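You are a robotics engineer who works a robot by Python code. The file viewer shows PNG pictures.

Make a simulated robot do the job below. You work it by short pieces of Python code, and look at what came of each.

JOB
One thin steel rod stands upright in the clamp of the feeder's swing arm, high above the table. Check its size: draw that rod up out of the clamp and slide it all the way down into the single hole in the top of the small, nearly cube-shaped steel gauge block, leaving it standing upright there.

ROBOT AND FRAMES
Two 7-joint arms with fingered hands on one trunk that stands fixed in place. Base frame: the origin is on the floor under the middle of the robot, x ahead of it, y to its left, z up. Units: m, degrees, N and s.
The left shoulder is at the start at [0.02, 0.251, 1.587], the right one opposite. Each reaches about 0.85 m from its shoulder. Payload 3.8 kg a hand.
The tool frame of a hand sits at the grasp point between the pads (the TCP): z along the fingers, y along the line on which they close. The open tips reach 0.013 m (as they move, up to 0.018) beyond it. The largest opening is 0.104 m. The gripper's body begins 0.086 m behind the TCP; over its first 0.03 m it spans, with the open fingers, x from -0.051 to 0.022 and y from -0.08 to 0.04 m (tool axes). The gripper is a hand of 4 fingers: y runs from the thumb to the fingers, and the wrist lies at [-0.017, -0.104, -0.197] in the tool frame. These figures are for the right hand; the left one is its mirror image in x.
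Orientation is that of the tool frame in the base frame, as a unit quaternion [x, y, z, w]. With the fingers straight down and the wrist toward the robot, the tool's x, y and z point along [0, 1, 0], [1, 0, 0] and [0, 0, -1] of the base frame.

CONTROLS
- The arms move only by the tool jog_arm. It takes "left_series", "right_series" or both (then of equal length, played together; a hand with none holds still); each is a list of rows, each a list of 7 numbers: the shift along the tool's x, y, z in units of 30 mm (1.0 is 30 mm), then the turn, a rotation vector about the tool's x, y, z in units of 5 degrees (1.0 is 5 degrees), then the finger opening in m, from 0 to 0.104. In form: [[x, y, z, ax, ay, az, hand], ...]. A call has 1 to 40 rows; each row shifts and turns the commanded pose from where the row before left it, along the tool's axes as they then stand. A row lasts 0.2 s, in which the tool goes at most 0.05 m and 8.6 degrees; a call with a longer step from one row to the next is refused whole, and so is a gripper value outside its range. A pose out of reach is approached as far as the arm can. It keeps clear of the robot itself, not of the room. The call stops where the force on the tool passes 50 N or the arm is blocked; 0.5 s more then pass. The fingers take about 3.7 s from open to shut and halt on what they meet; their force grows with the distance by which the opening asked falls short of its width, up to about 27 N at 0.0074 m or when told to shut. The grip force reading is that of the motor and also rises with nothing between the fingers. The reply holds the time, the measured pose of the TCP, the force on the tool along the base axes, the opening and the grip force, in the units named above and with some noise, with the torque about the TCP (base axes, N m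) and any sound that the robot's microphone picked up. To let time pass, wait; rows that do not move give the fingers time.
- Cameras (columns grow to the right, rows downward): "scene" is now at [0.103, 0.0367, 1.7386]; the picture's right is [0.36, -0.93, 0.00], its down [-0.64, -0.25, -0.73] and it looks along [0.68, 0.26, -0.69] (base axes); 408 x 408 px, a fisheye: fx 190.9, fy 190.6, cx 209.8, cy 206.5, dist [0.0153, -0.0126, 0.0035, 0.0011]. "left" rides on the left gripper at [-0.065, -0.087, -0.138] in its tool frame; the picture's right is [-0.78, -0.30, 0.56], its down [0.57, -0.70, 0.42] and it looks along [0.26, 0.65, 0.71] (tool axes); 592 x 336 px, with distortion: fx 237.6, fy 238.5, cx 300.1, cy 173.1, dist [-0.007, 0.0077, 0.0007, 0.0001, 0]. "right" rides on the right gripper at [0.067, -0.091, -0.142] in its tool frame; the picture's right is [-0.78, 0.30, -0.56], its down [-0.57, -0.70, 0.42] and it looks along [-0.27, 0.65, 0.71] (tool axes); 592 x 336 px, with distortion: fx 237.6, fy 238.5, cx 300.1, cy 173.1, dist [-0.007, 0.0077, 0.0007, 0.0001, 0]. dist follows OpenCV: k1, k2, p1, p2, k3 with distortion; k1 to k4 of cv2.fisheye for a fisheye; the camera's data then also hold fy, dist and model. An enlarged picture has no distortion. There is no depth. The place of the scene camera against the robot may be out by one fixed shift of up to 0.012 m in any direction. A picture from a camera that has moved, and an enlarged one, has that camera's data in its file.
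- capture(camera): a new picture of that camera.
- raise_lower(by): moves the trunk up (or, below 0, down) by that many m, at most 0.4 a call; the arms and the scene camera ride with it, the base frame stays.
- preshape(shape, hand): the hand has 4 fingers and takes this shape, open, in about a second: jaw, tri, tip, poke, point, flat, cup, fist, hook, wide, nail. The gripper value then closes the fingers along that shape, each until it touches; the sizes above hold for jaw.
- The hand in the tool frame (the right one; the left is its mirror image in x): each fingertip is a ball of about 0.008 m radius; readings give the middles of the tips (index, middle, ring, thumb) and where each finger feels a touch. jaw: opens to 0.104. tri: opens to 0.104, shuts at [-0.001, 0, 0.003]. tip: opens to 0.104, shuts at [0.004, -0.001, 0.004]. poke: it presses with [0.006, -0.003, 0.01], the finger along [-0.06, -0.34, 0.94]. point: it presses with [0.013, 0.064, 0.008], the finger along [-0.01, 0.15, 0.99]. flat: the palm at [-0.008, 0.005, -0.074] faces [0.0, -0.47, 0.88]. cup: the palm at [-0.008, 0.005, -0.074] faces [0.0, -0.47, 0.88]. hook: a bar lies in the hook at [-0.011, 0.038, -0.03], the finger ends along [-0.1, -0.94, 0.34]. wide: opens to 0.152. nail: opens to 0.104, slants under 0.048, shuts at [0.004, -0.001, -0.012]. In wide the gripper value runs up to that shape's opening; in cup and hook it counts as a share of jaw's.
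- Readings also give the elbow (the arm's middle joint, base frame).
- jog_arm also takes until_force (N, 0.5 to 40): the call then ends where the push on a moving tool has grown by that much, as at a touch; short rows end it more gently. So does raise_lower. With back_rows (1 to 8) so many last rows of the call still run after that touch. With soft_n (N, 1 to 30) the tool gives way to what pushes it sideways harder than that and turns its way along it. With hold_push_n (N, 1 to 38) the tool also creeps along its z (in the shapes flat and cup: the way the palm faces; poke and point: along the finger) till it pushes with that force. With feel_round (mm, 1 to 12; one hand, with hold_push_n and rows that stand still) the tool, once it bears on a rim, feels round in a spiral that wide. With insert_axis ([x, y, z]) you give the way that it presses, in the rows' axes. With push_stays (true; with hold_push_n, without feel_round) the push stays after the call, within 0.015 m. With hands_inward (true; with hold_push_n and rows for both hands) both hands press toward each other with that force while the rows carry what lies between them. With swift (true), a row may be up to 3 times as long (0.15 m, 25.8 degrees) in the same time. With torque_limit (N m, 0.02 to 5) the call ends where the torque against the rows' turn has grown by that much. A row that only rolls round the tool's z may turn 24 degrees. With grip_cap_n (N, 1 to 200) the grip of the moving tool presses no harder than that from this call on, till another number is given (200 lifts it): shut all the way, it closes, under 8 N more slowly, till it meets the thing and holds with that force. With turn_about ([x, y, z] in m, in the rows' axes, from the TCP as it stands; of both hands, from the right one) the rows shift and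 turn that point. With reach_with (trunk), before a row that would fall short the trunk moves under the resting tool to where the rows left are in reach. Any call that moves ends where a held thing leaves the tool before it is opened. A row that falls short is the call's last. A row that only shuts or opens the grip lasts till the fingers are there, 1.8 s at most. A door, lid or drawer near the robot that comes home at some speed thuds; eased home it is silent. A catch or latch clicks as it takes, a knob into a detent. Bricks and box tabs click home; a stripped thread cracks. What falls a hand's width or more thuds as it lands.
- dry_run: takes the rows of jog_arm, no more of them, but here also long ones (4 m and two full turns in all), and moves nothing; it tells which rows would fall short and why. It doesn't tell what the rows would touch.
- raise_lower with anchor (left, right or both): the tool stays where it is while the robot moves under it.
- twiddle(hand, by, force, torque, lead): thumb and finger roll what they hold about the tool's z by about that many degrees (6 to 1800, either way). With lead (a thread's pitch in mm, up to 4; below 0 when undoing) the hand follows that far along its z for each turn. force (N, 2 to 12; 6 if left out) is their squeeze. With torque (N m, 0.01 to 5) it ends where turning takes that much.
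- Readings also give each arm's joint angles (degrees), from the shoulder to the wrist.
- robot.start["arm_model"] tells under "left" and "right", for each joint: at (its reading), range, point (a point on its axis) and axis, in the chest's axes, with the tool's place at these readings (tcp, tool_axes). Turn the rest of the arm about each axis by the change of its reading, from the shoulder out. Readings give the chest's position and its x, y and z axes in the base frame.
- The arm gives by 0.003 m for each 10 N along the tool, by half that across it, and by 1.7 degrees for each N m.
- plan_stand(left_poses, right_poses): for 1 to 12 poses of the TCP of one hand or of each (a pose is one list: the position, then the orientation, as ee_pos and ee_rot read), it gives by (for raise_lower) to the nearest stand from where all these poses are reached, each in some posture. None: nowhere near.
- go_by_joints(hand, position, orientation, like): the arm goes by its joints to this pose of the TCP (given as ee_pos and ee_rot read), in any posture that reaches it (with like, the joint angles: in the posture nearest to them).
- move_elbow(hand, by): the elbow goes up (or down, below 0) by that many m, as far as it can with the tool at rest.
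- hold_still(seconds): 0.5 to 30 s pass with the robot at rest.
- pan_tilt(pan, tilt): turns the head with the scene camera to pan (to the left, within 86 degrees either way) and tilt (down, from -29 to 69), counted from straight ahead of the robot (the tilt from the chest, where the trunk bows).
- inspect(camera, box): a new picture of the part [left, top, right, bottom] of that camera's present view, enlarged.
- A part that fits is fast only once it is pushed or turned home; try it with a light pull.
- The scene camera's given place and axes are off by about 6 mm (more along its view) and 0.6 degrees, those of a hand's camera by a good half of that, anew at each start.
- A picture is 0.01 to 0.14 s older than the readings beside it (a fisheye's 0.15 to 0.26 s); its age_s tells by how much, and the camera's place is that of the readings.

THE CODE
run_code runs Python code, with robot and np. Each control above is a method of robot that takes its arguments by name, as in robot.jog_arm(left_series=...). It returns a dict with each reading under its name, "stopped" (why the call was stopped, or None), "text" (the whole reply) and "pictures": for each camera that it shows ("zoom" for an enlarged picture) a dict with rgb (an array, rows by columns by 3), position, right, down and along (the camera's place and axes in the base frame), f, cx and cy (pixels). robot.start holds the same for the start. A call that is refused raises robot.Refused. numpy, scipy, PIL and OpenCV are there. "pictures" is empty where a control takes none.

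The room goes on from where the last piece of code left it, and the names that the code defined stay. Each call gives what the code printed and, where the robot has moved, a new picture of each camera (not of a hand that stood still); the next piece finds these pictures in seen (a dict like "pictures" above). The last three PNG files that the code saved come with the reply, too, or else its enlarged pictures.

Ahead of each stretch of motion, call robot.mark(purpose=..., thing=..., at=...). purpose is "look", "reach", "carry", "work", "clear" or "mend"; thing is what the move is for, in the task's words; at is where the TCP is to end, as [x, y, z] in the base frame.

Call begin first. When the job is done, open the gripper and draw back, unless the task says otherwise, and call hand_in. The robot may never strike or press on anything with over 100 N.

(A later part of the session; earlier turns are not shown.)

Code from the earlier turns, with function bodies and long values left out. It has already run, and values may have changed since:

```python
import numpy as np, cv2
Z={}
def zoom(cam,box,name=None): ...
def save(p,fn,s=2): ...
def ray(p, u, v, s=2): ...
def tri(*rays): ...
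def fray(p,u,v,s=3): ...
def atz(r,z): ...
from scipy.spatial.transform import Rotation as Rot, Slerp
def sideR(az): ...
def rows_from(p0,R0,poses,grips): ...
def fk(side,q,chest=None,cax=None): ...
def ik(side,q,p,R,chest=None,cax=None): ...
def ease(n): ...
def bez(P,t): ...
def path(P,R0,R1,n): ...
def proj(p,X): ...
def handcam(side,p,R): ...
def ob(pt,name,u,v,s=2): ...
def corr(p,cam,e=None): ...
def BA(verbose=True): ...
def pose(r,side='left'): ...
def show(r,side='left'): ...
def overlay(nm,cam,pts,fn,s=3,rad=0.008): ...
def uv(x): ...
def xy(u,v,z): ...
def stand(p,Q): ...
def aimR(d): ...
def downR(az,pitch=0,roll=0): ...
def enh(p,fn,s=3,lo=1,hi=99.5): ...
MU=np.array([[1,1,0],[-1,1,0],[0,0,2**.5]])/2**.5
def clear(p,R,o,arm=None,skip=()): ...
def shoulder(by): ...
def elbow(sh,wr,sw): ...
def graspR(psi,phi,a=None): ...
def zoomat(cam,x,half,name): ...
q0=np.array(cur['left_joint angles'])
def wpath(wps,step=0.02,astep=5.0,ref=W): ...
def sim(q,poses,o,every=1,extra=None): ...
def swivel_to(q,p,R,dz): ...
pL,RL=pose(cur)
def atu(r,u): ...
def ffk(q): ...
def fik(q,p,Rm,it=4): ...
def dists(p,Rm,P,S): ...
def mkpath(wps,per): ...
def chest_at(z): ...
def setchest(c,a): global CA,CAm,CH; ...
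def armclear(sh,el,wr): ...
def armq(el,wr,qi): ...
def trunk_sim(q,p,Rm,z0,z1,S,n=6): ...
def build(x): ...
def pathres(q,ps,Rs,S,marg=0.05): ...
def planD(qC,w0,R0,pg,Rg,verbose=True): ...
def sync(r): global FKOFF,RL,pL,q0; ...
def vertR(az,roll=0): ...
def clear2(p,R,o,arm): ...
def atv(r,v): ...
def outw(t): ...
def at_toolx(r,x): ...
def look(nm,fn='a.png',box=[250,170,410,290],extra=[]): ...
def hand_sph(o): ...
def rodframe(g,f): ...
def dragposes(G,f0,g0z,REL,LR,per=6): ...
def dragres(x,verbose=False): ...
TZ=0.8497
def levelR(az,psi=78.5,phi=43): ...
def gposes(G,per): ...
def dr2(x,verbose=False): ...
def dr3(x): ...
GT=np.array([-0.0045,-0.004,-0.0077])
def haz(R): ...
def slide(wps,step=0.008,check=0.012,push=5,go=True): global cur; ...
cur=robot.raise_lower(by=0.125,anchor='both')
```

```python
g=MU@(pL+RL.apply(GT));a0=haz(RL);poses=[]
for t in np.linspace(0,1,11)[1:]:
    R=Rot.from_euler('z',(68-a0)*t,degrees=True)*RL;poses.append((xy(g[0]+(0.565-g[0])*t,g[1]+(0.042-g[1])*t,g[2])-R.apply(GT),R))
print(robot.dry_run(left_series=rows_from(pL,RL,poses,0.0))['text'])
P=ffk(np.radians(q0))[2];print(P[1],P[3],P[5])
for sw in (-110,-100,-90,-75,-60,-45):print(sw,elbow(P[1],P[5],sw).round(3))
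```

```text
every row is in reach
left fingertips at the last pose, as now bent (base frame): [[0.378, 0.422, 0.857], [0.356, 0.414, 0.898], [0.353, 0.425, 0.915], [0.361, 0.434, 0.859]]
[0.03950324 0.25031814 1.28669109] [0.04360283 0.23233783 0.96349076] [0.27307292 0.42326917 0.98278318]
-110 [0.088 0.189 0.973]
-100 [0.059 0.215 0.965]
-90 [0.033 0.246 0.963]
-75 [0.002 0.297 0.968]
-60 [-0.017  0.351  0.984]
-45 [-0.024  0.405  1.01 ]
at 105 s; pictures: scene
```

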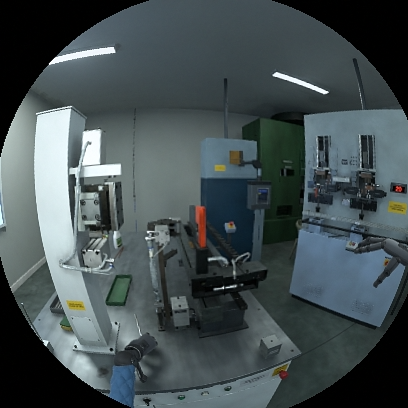

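```python
cur=robot.move_elbow(hand='left',by=0.04);sync(cur);print(cur['stopped'],cur['left_elbow'],q0,cur['left_gripper_width'],cur['left_contact_force'])
if cur['left_elbow'][1]>0.3 and slide([[0.565,0.042,68]],step=0.007,push=4):
    enh(zoom('left',[200,150,450,336],'l_g6'),'a.png',2);enh(zoomat('scene',xy(0.66,0.05,0.87),36,'s_g6'),'b.png',3)
```

```text
None [-0.0247, 0.3885, 1.004] [-15.4  24.5  11.9 106.  -12.6 -36.7  -4. ] 0.0012 [-0.7, -0.1, 2.1]
plan 15 (0.067, 'h1', 'foot') 0.087 [-29.  23.   8. 119. -14. -31.  -6.] [0.207 0.334 1.02 ] [0.408 0.116 0.983]
time_s: 110.3
left_ee_pos: [0.377, 0.4347, 0.8553]
left_ee_rot: [0.742, 0.551, 0.361, -0.128]
left_contact_force: [1.4, 1.5, 2.8]
left_moment: [-0.02, 0.02, 0.0]
left_gripper_width: 0.0005
left_grasp_force: 7.7
left_shape: nail
left_fingertips: [[-0.0079, 0.0055, -0.0109], [0.0103, -0.0024, -0.057], [0.0308, -0.0045, -0.0645], [0.0003, -0.0127, -0.0131]]
left_touch: [[-0.0068, -0.0007, -0.005], -, -, [-0.0038, -0.0072, -0.0041]]
left_joint angles: [-28.7, 22.6, 8.0, 118.7, -14.0, -31.2, -6.4]
left_elbow: [-0.0922, 0.3801, 1.0187]
left joints allow a turn about the tool's z of: [260.0, -20.0]
trunk travel left (down, up): [-0.44, 0.316]
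chest position: [0.0194, 0.0002, 1.2898]
chest axes: [[0.9989, 0.0, -0.046], [0.0, 1.0, 0.0002], [0.046, -0.0002, 0.9989]]
head pan, tilt: [30.1, 9.9]
stops so far: 2
at [0.564 0.041 0.857] 68.3692069579858
l_g6 {'position': array([0.2356, 0.3393, 0.8884]), 'right': array([-0.1521, -0.1277, -0.9801]), 'down': array([-0.3961,  0.9164, -0.058 ]), 'along': array([ 0.9056,  0.3793, -0.1899]), 'f': 428.6, 'cx': 250.9, 'cy': 41.6, 'age_s': 0.03} (335, 592, 3)
at 110 s; pictures: scene, left, a.png, b.png
```

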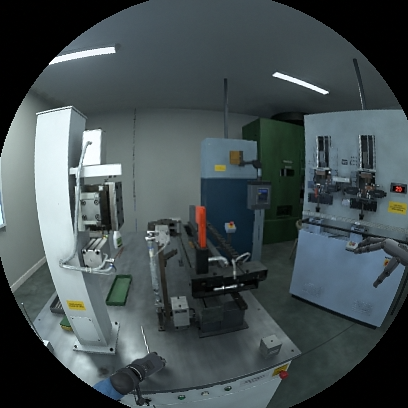

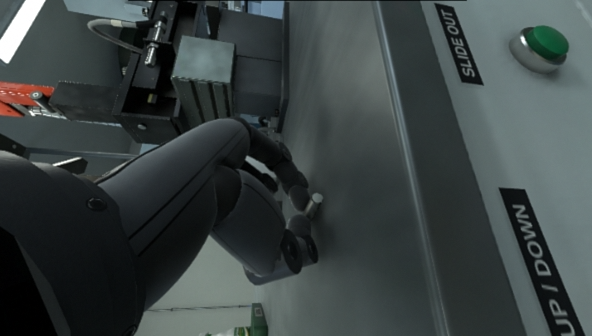

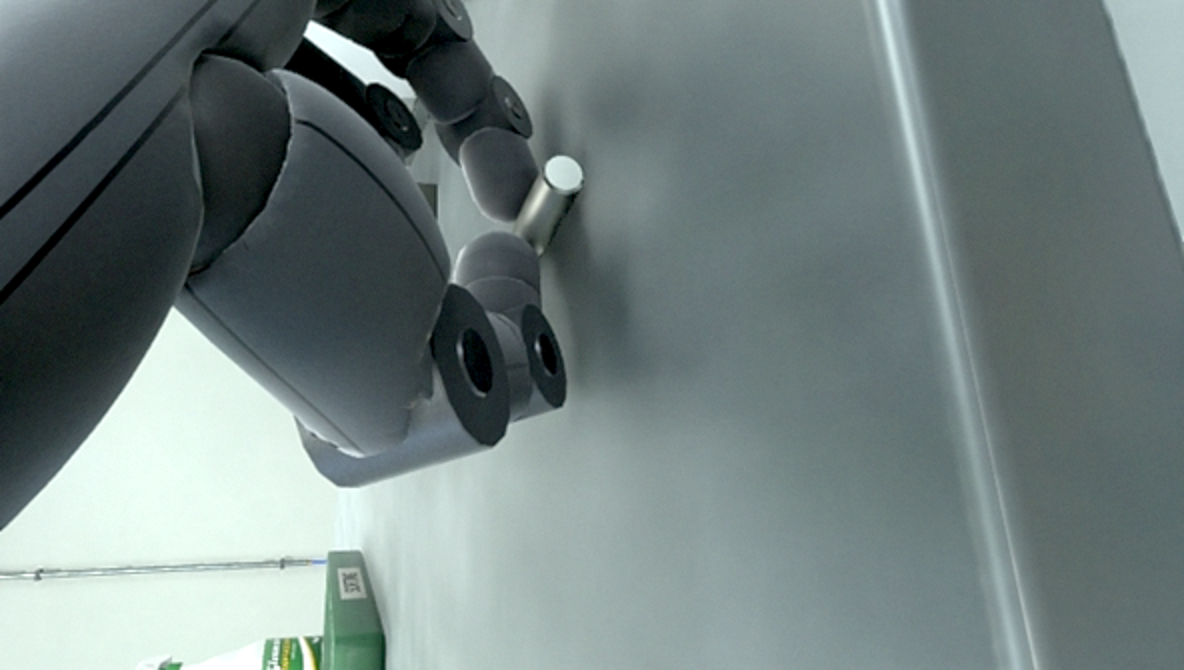

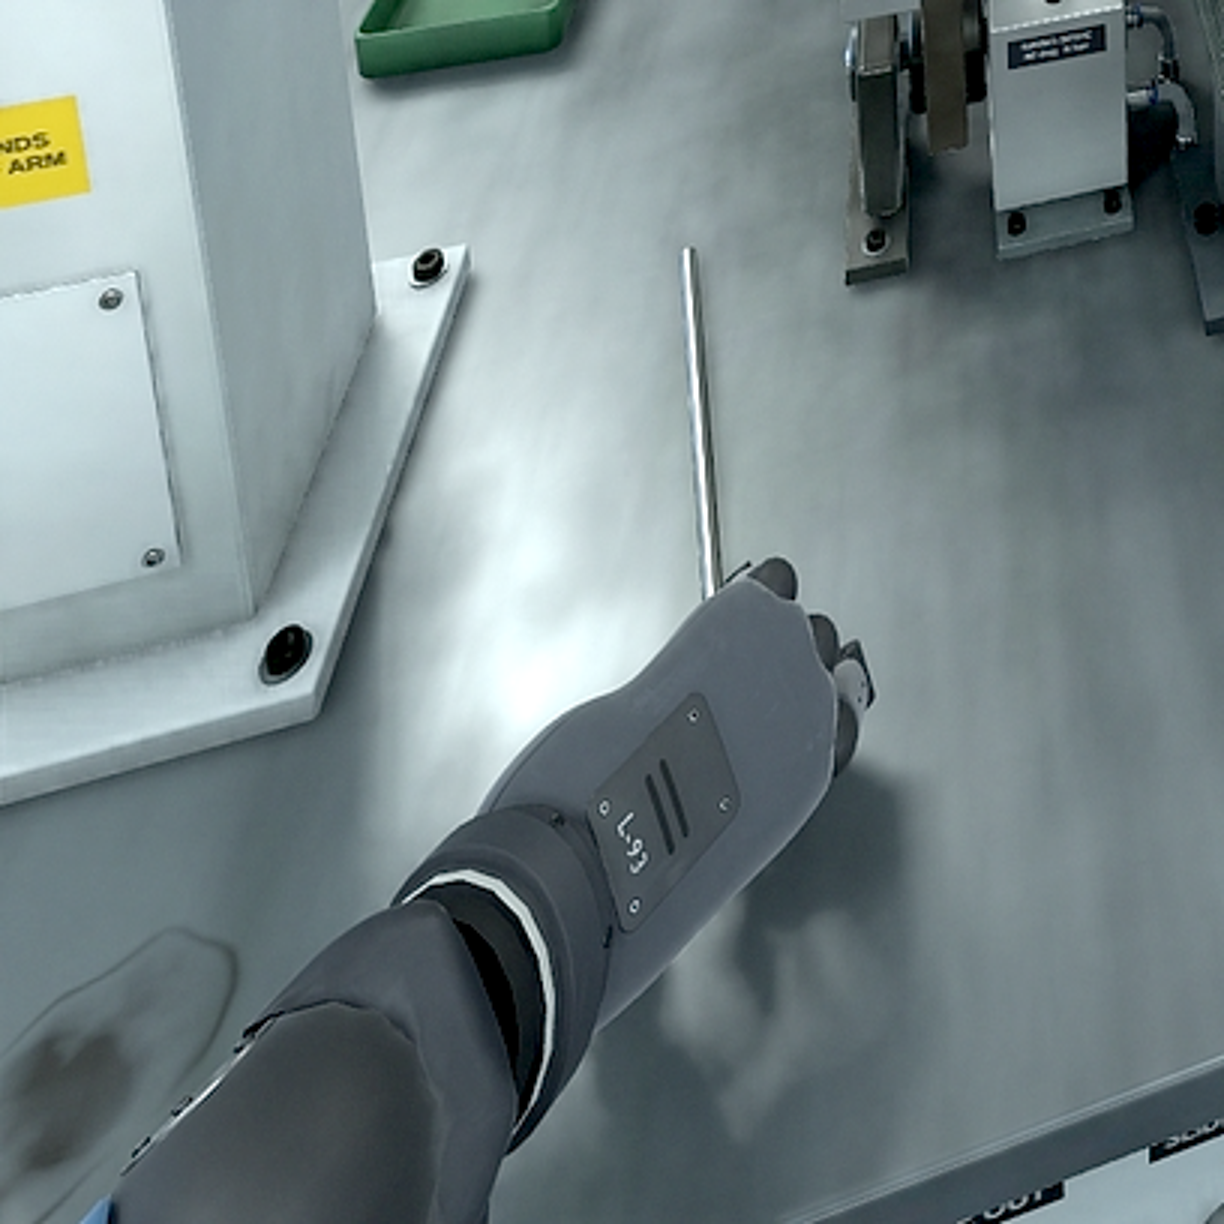

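```python
near=atz(ray(corr(Z['l_g6'],'left'),564,173),TZ+.004);farS=atz(ray(corr(Z['s_g6'],'scene'),688,252,3),TZ+.004);mS=atz(ray(corr(Z['s_g6'],'scene'),712,585,3),TZ+.004)
ra=(farS-mS)/np.linalg.norm(farS-mS);print(uv(near),uv(mS),uv(farS),np.degrees(np.arctan2(ra[1],ra[0])),uv(farS-0.25*ra))
gc=pL+RL.apply([-0.0053,-0.004,-0.0046]);gc[2]=TZ+.004;near=gc-0.025*ra;far=near+0.25*ra;print(uv(near),uv(far))
raz=np.degrees(np.arctan2(ra[1],ra[0]));Rg=levelR(raz+17,90,4);mid=np.array([-0.0046,-0.0003,-0.0124])
pg=np.r_[(near+0.114*ra)[:2],TZ+0.0095]-Rg.apply(mid)
sl=Slerp([0,1],Rot.concatenate([RL,Rg]));P_=[pL,pL+[0,0,0.045],pg+[0,0,0.05],pg+[0,0,0.022]]
poses=[(pL,RL)]+[(bez(P_,t),sl(min(1,t**1.5))) for t in np.clip(ease(14),0,1)]
q=np.radians(q0)
for p,R in poses[::2]+[(pg,Rg)]:
    q,P,e=fik(q,p,R.as_matrix(),8);print(uv(p),np.degrees(q).round(),uv(P[3]),uv(P[5]),clear(p,R,0.022,skip=('table',)),round(armclear(P[1],P[3],P[5]),3))
rows=rows_from(pL,RL,poses,0.022);d=robot.dry_run(left_series=rows);print(d['text'])
robot.mark(purpose='mend',thing='steel rod',at=[float(v) for v in pg])
if 'every row' in d['text']:
    cur=robot.jog_arm(left_series=rows);sync(cur);show(cur);look('l_h1',box=[190,150,460,336])
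    zoomat('scene',xy(0.66,0.05,0.87),36,'s_h1');overlay('s_h1','scene',[(near+s_*ra,0.004) for s_ in (0,0.06,0.114,0.19,0.25)],'b.png',3)
```

```text
[0.536 0.037 0.854] [0.623 0.049 0.854] [0.781 0.082 0.854] 56.60476235637879 [0.536 0.031 0.854]
[0.542 0.037 0.854] [0.786 0.087 0.854]
[0.574 0.041 0.855] [-29.  23.   8. 119. -14. -31.  -6.] [0.205 0.332 1.02 ] [0.407 0.115 0.984] (0.119, 'h11', 'colplate') 0.095
[0.576 0.041 0.867] [-29.  25.   8. 121. -10. -34.  -6.] [0.216 0.34  1.026] [0.412 0.116 0.999] (0.118, 'h11', 'colplate') 0.109
[0.586 0.044 0.88 ] [-28.  31.   9. 122.  -3. -39.  -5.] [0.244 0.352 1.039] [0.431 0.12  1.021] (0.112, 'h11', 'colplate') 0.126
[0.605 0.049 0.888] [-27.  39.  11. 121.   9. -42.  -3.] [0.284 0.365 1.06 ] [0.464 0.126 1.043] (0.094, 'h7', 'hose') 0.147
[0.627 0.054 0.889] [-25.  48.  11. 116.  25. -42.  -3.] [0.328 0.373 1.089] [0.508 0.135 1.06 ] (0.069, 'h9', 'hose') 0.119
[0.646 0.059 0.885] [-21.  57.   9. 108.  41. -41.  -4.] [0.367 0.373 1.12 ] [0.553 0.144 1.069] (0.053, 'h9', 'hose') 0.077
[0.656 0.061 0.877] [-16.  63.   3. 100.  58. -39. -10.] [0.394 0.367 1.142] [0.589 0.151 1.07 ] (0.048, 'h17', 'col') 0.046
[0.658 0.062 0.869] [-11.  65.  -2.  95.  69. -40. -15.] [0.407 0.359 1.147] [0.611 0.155 1.066] (0.032, 'h17', 'col') 0.03
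[0.658 0.062 0.847] [ -9.  62.  -5.  92.  68. -39. -18.] [0.404 0.352 1.133] [0.611 0.155 1.044] (0.032, 'h17', 'col') 0.03
every row is in reach
left fingertips at the last pose, as now bent (base frame): [[0.426, 0.5, 0.876], [0.422, 0.518, 0.923], [0.427, 0.536, 0.932], [0.411, 0.513, 0.879]]
time_s: 115.3
left_ee_pos: [0.4225, 0.5107, 0.8645]
left_ee_rot: [0.801, 0.597, 0.026, -0.022]
left_contact_force: [0.6, 0.4, 0.2]
left_moment: [0.01, 0.03, 0.04]
left_gripper_width: 0.0225
left_grasp_force: 0.0
left_shape: nail
left_fingertips: [[-0.0088, 0.0177, -0.0122], [0.0111, -0.0029, -0.0457], [0.0295, -0.0069, -0.0545], [-0.0003, -0.0199, -0.0132]]
left_joint angles: [-10.8, 62.4, -0.2, 94.4, 68.1, -41.9, -17.3]
left_elbow: [0.0322, 0.5342, 1.136]
left joints allow a turn about the tool's z of: [150.0, -240.0]
trunk travel left (down, up): [-0.44, 0.316]
chest position: [0.0205, 0.0011, 1.289]
chest axes: [[0.9989, 0.0, -0.0466], [0.0, 1.0, -0.0007], [0.0466, 0.0007, 0.9989]]
head pan, tilt: [30.1, 9.9]
stops so far: 2
l_h1 {'position': array([0.3191, 0.464 , 0.9972]), 'right': array([-0.4964, -0.6194, -0.6083]), 'down': array([-0.5025,  0.7763, -0.3805]), 'along': array([ 0.7079,  0.1168, -0.6966]), 'f': 428.6, 'cx': 250.9, 'cy': 41.6, 'age_s': 0.025} (335, 592, 3)
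[array([0.6599, 0.0422, 0.876 ]), array([0.6494, 0.0793, 0.8777])]
at 115 s; pictures: scene, left, a.png, b.png
```

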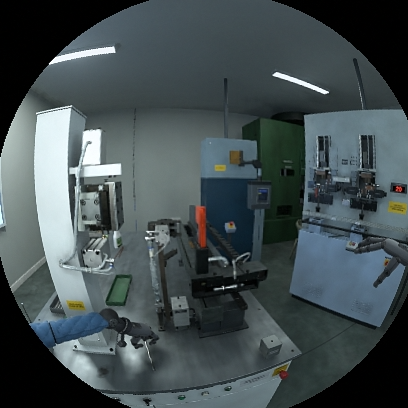

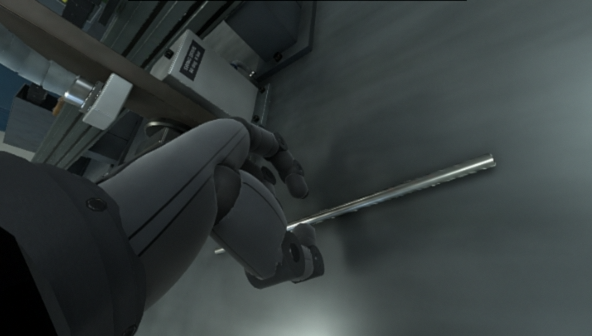

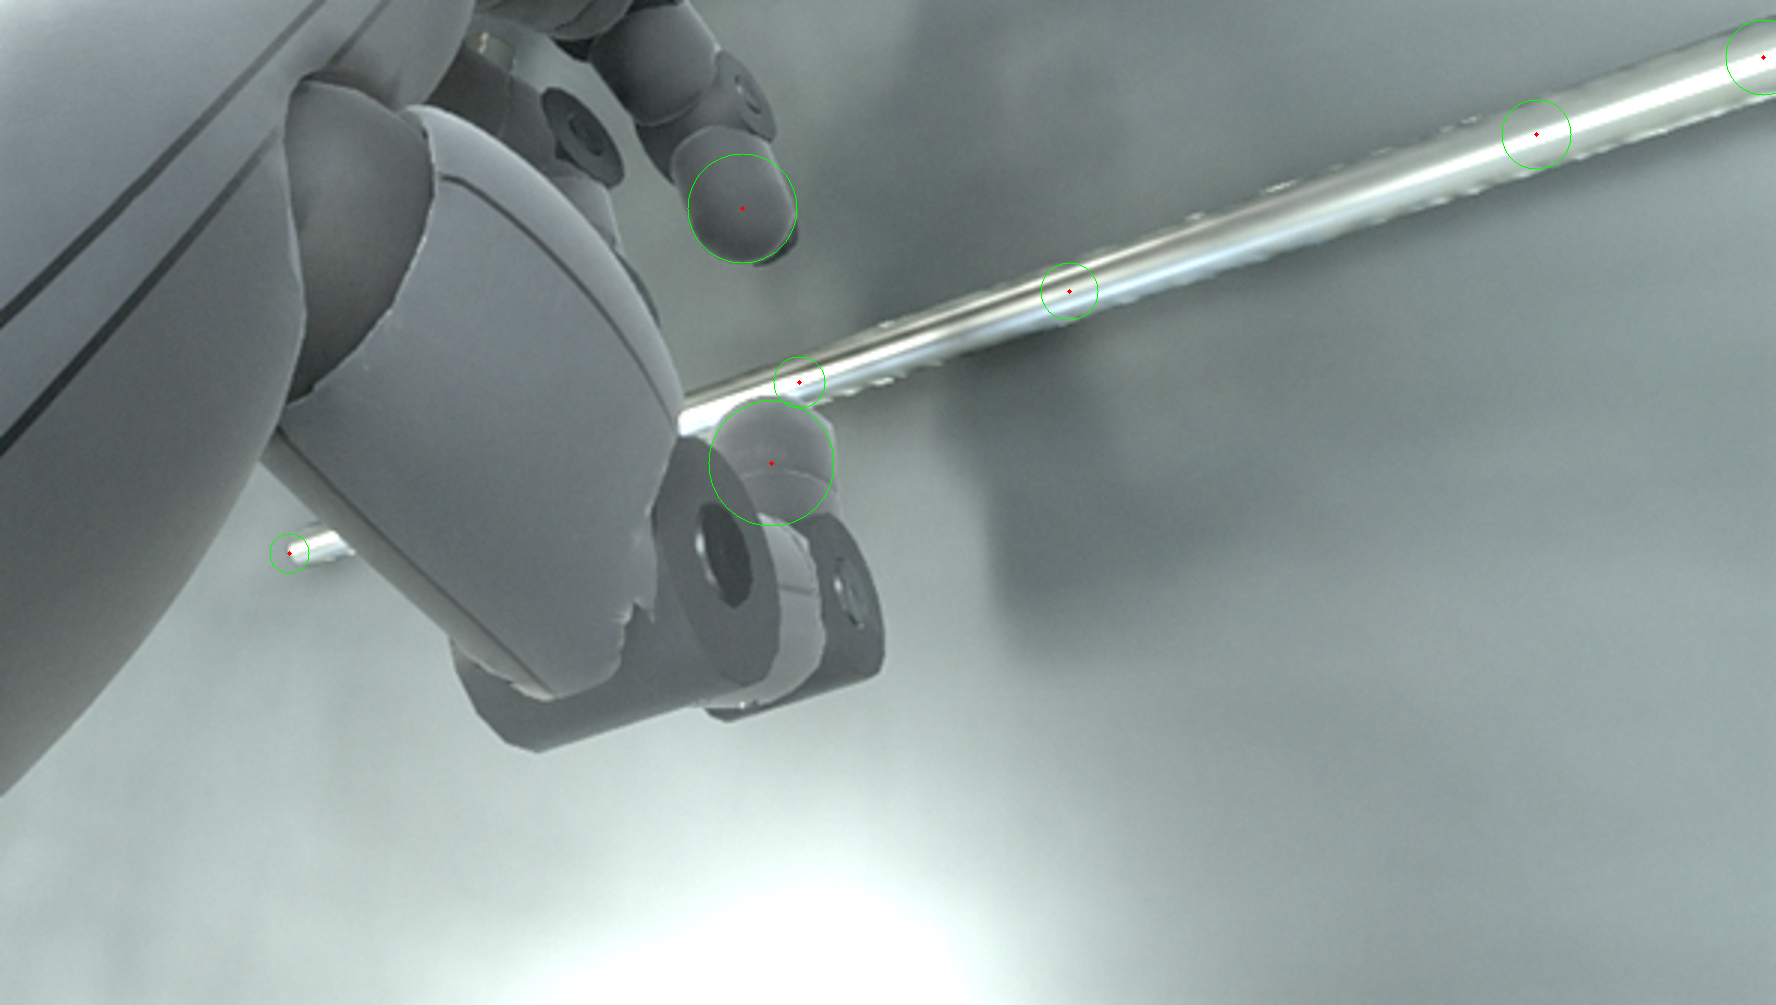

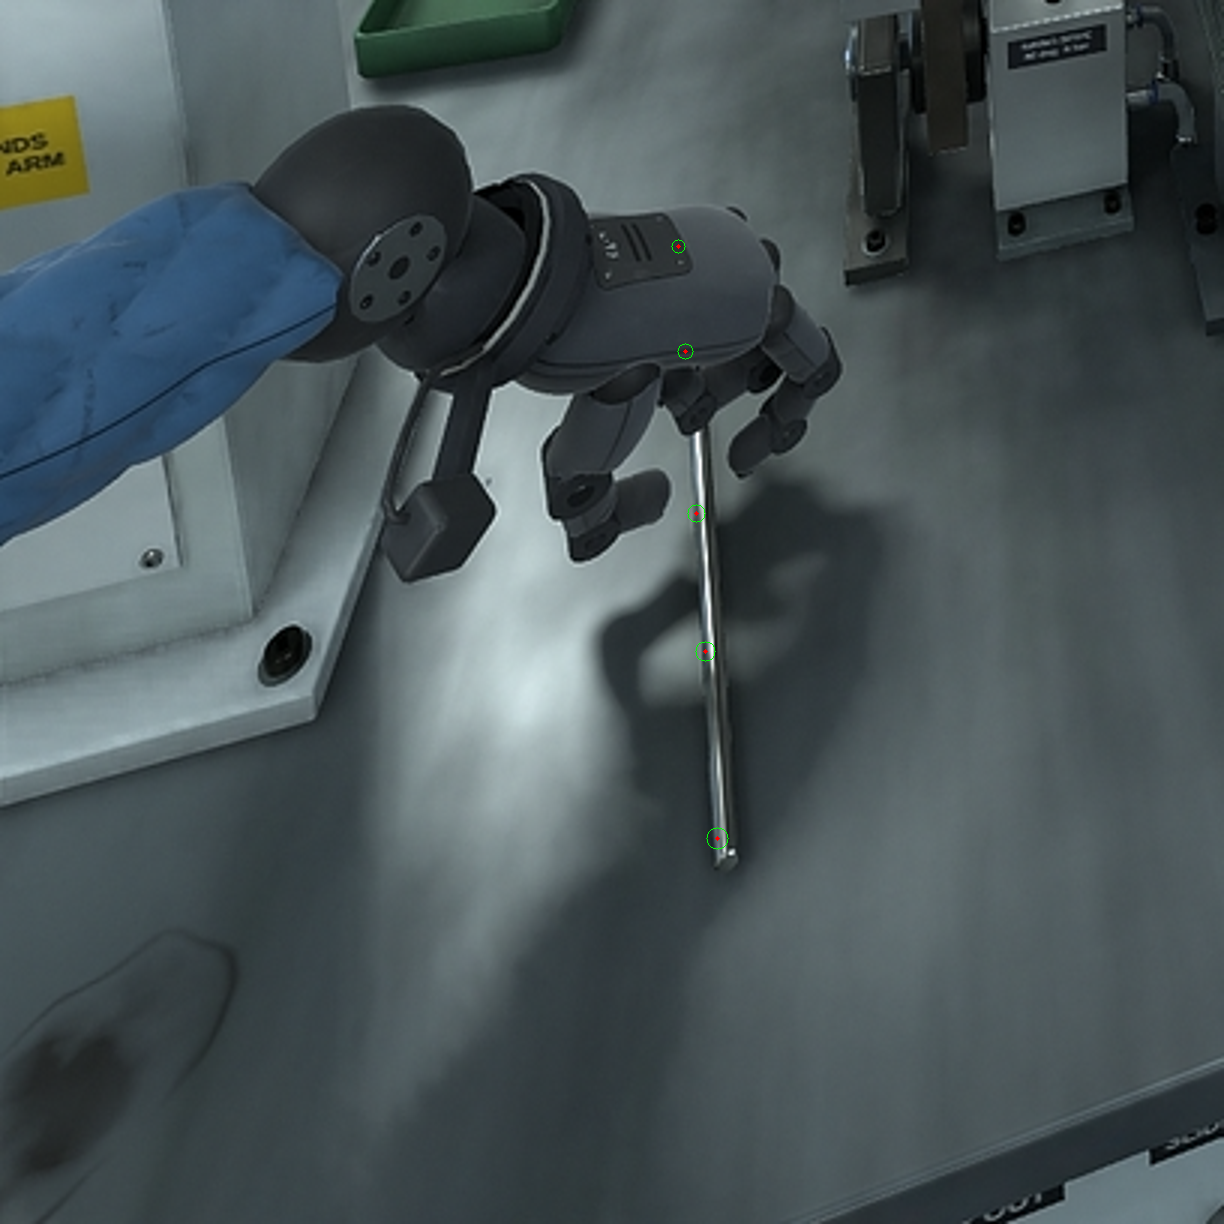

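```python
pgr=pg-0.001*ra
poses=[(pL+(pgr-pL)*[min(1,1.6*t),min(1,1.6*t),0]+[0,0,(pgr[2]-0.004-pL[2])*t],Rg) for t in np.linspace(0,1,12)[1:]]
cur=robot.jog_arm(left_series=rows_from(pL,RL,poses,0.022),until_force=2.5);sync(cur);print(cur['stopped'],pL-pgr,cur.get('left_touch'))
cur=robot.jog_arm(left_series=[[0,0,0,0,0,0,0.0]]*3,grip_cap_n=8,hold_push_n=4);sync(cur);show(cur);look('l_h2')
enh(zoomat('scene',pL,20,'s_h2'),'b.png',3)
```

```text
stopped in row 11 (left hand): the force on the tool changed by as much as was asked; the commanded pose now lies on the row's line, as far along as the tool got [-0.00010784 -0.00131833 -0.00055109] None
time_s: 120.4
left_ee_pos: [0.4213, 0.5066, 0.8462]
left_ee_rot: [0.801, 0.598, 0.028, -0.02]
left_contact_force: [1.3, -0.9, 4.6]
left_mean force: [0.92, -0.5, 3.79]
left_moment: [-0.08, 0.01, 0.04]
left_gripper_width: 0.002
left_grasp_force: 7.8
left_shape: nail
left_fingertips: [[-0.0078, 0.006, -0.0121], [0.0114, -0.0024, -0.0538], [0.0304, -0.0074, -0.0607], [0.0001, -0.0111, -0.0137]]
left_touch: [[-0.0069, 0.003, -0.0072], -, -, [-0.0023, -0.0061, -0.0097]]
left_joint angles: [-9.4, 60.3, -2.3, 92.1, 67.4, -40.4, -19.1]
left_elbow: [0.0304, 0.5308, 1.1274]
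left joints allow a turn about the tool's z of: [150.0, -230.0]
trunk travel left (down, up): [-0.44, 0.316]
chest position: [0.0202, 0.001, 1.2887]
chest axes: [[0.9989, 0.0, -0.0463], [0.0, 1.0, -0.0002], [0.0463, 0.0002, 0.9989]]
head pan, tilt: [30.1, 9.9]
stops so far: 2
l_h2 {'position': array([0.3181, 0.4622, 0.9794]), 'right': array([-0.4922, -0.6207, -0.6103]), 'down': array([-0.5021,  0.7751, -0.3836]), 'along': array([ 0.7111,  0.1176, -0.6932]), 'f': 664.2, 'cx': 212.2, 'cy': 8.8, 'age_s': 0.036} (335, 592, 3)
[array([0.6514, 0.0509, 0.8577]), array([0.6501, 0.0697, 0.8599])]
at 120 s; pictures: scene, left, a.png, b.png
```

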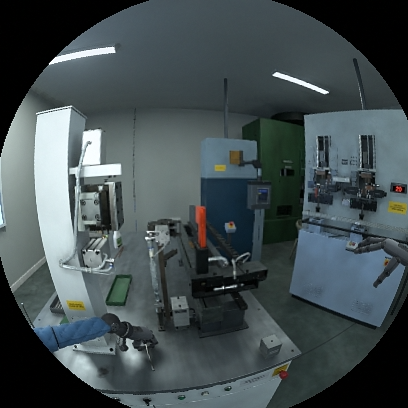

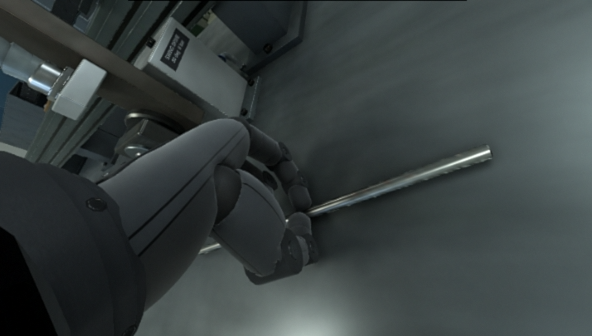

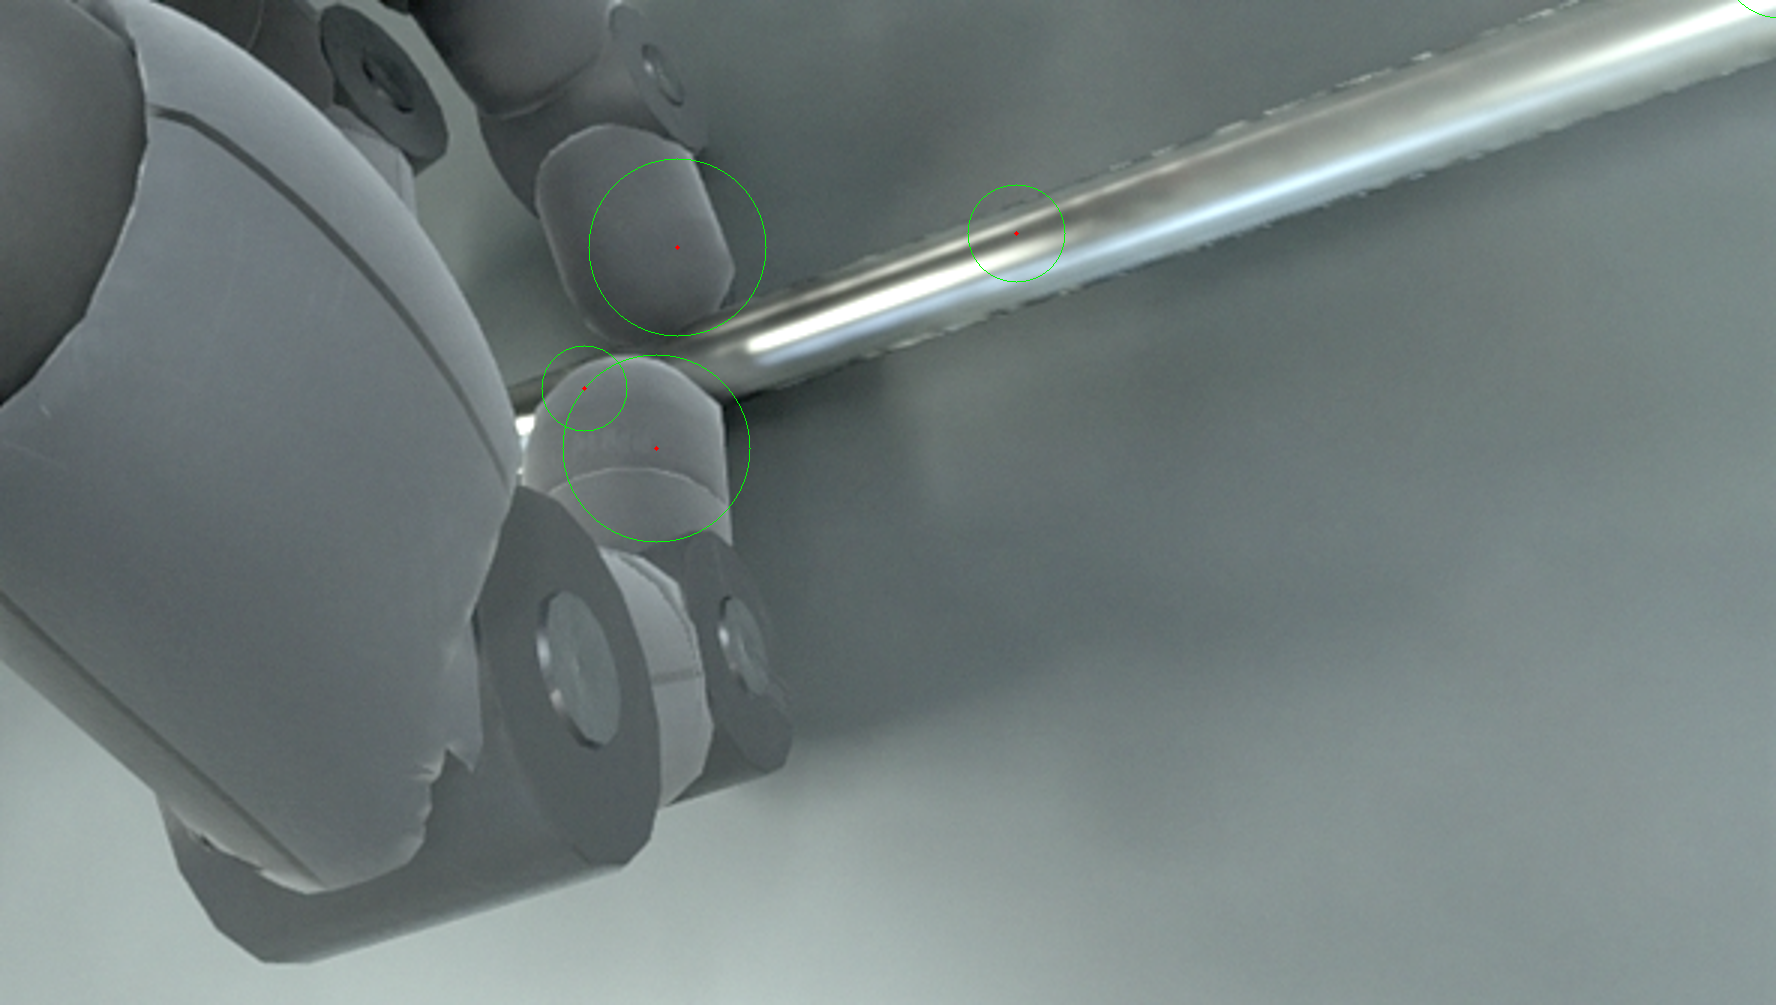

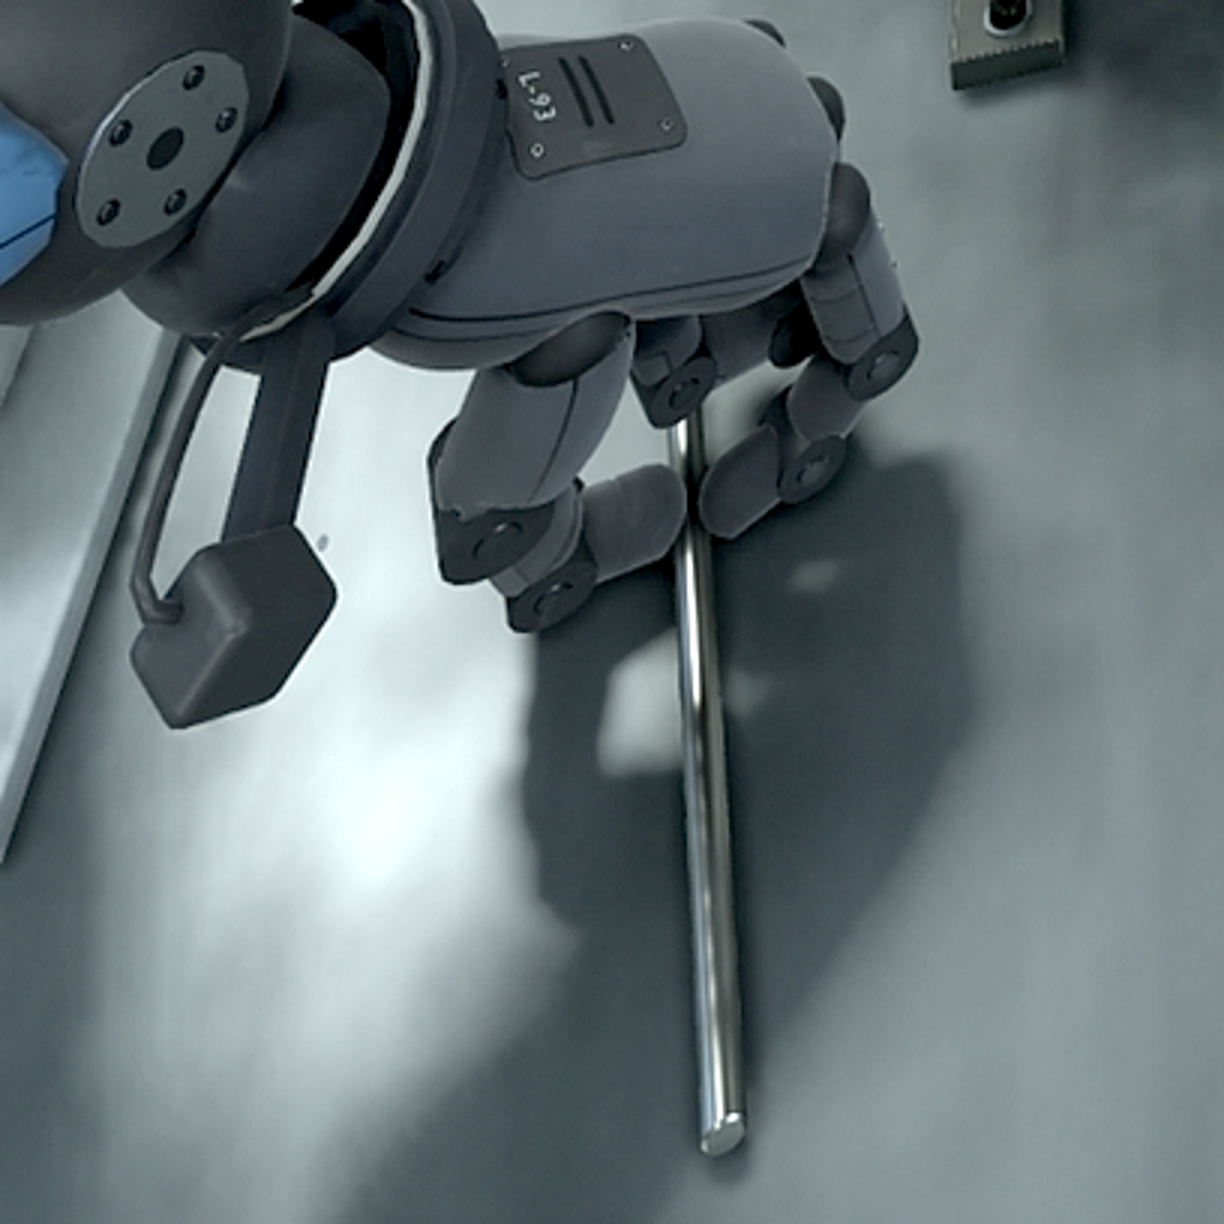

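```python
poses=[(pL+[0,0,h],RL) for h in (0.003,0.007,0.011,0.014)]
cur=robot.jog_arm(left_series=rows_from(pL,RL,poses,0.0));sync(cur);show(cur)
a=zoom('left',[170,110,520,300],'l_h3')
if cur['stopped'] is None:
    cur=robot.hold_still(seconds=2.0);sync(cur);show(cur)
b=zoom('left',[170,110,520,300],'l_h4')
save(np.r_[a['rgb'],b['rgb']],'a.png',2)
enh(zoomat('scene',pL,20,'s_h3'),'b.png',3)
enh(zoomat('right',pL,28,'r_h3'),'c.png',3)
```

```text
time_s: 121.6
left_ee_pos: [0.4217, 0.5087, 0.8576]
left_ee_rot: [0.801, 0.597, 0.027, -0.02]
left_contact_force: [0.2, 0.0, -1.2]
left_moment: [-0.03, -0.02, 0.0]
left_gripper_width: 0.0006
left_grasp_force: 8.2
left_shape: nail
left_fingertips: [[-0.0082, 0.0056, -0.0105], [0.0102, -0.0014, -0.0577], [0.0303, -0.0035, -0.0641], [0.0001, -0.0111, -0.0137]]
left_touch: [[-0.0044, 0.0002, -0.0079], -, -, [-0.0033, -0.0062, -0.0082]]
left_joint angles: [-10.5, 61.5, -1.0, 93.8, 67.6, -41.1, -17.6]
left_elbow: [0.0307, 0.5322, 1.1332]
left joints allow a turn about the tool's z of: [150.0, -240.0]
trunk travel left (down, up): [-0.44, 0.316]
chest position: [0.02, 0.0, 1.2881]
chest axes: [[0.9989, 0.0, -0.0466], [0.0, 1.0, -0.0007], [0.0466, 0.0007, 0.9989]]
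head pan, tilt: [30.1, 9.9]
stops so far: 2
l_h3 {'position': array([0.3169, 0.4628, 0.9897]), 'right': array([-0.4932, -0.6217, -0.6085]), 'down': array([-0.5012,  0.7748, -0.3853]), 'along': array([ 0.711 ,  0.1149, -0.6938]), 'f': 401.5, 'cx': 220.2, 'cy': 113.6, 'age_s': 0.031} (335, 592, 3)
time_s: 123.6
left_ee_pos: [0.4218, 0.5086, 0.8575]
left_ee_rot: [0.801, 0.597, 0.027, -0.02]
left_contact_force: [-1.2, 0.4, -0.8]
left_mean force: [-0.33, 0.03, -1.0]
left_moment: [-0.01, -0.02, 0.0]
left_gripper_width: 0.0007
left_grasp_force: 7.9
left_shape: nail
left_fingertips: [[-0.0082, 0.0056, -0.0105], [0.0102, -0.0014, -0.0577], [0.0303, -0.0035, -0.0641], [0.0001, -0.0111, -0.0137]]
left_touch: [[-0.0044, 0.0016, -0.0065], -, -, [-0.0025, -0.0055, -0.0083]]
left_joint angles: [-10.5, 61.5, -1.0, 93.8, 67.6, -41.1, -17.7]
left_elbow: [0.0307, 0.5322, 1.1332]
trunk travel left (down, up): [-0.44, 0.316]
chest position: [0.02, 0.0, 1.2881]
chest axes: [[0.9989, 0.0, -0.0466], [0.0, 1.0, -0.0007], [0.0466, 0.0007, 0.9989]]
head pan, tilt: [30.1, 9.9]
stops so far: 2
l_h4 {'position': array([0.3169, 0.4628, 0.9896]), 'right': array([-0.4932, -0.6216, -0.6086]), 'down': array([-0.5008,  0.7749, -0.3855]), 'along': array([ 0.7113,  0.1146, -0.6935]), 'f': 401.5, 'cx': 220.2, 'cy': 113.6, 'age_s': 0.022} (335, 592, 3)
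Traceback (most recent call last):
  File "code74", line 10, in <module>
    enh(zoomat('right',pL,28,'r_h3'),'c.png',3)
        ~~~~~~^^^^^^^^^^^^^^^^^^^^^^
  File "code29", line 9, in zoomat
    Z[name]=robot.inspect(camera=cam,box=[int(round(v)) for v in box])['pictures']['zoom'];return Z[name]
            ~~~~~~~~~~~~~^^^^^^^^^^^^^^^^^^^^^^^^^^^^^^^^^^^^^^^^^^^^^
Refused: -14 is not a number from 0 to 592
at 124 s; pictures: scene, left, a.png, b.png
```

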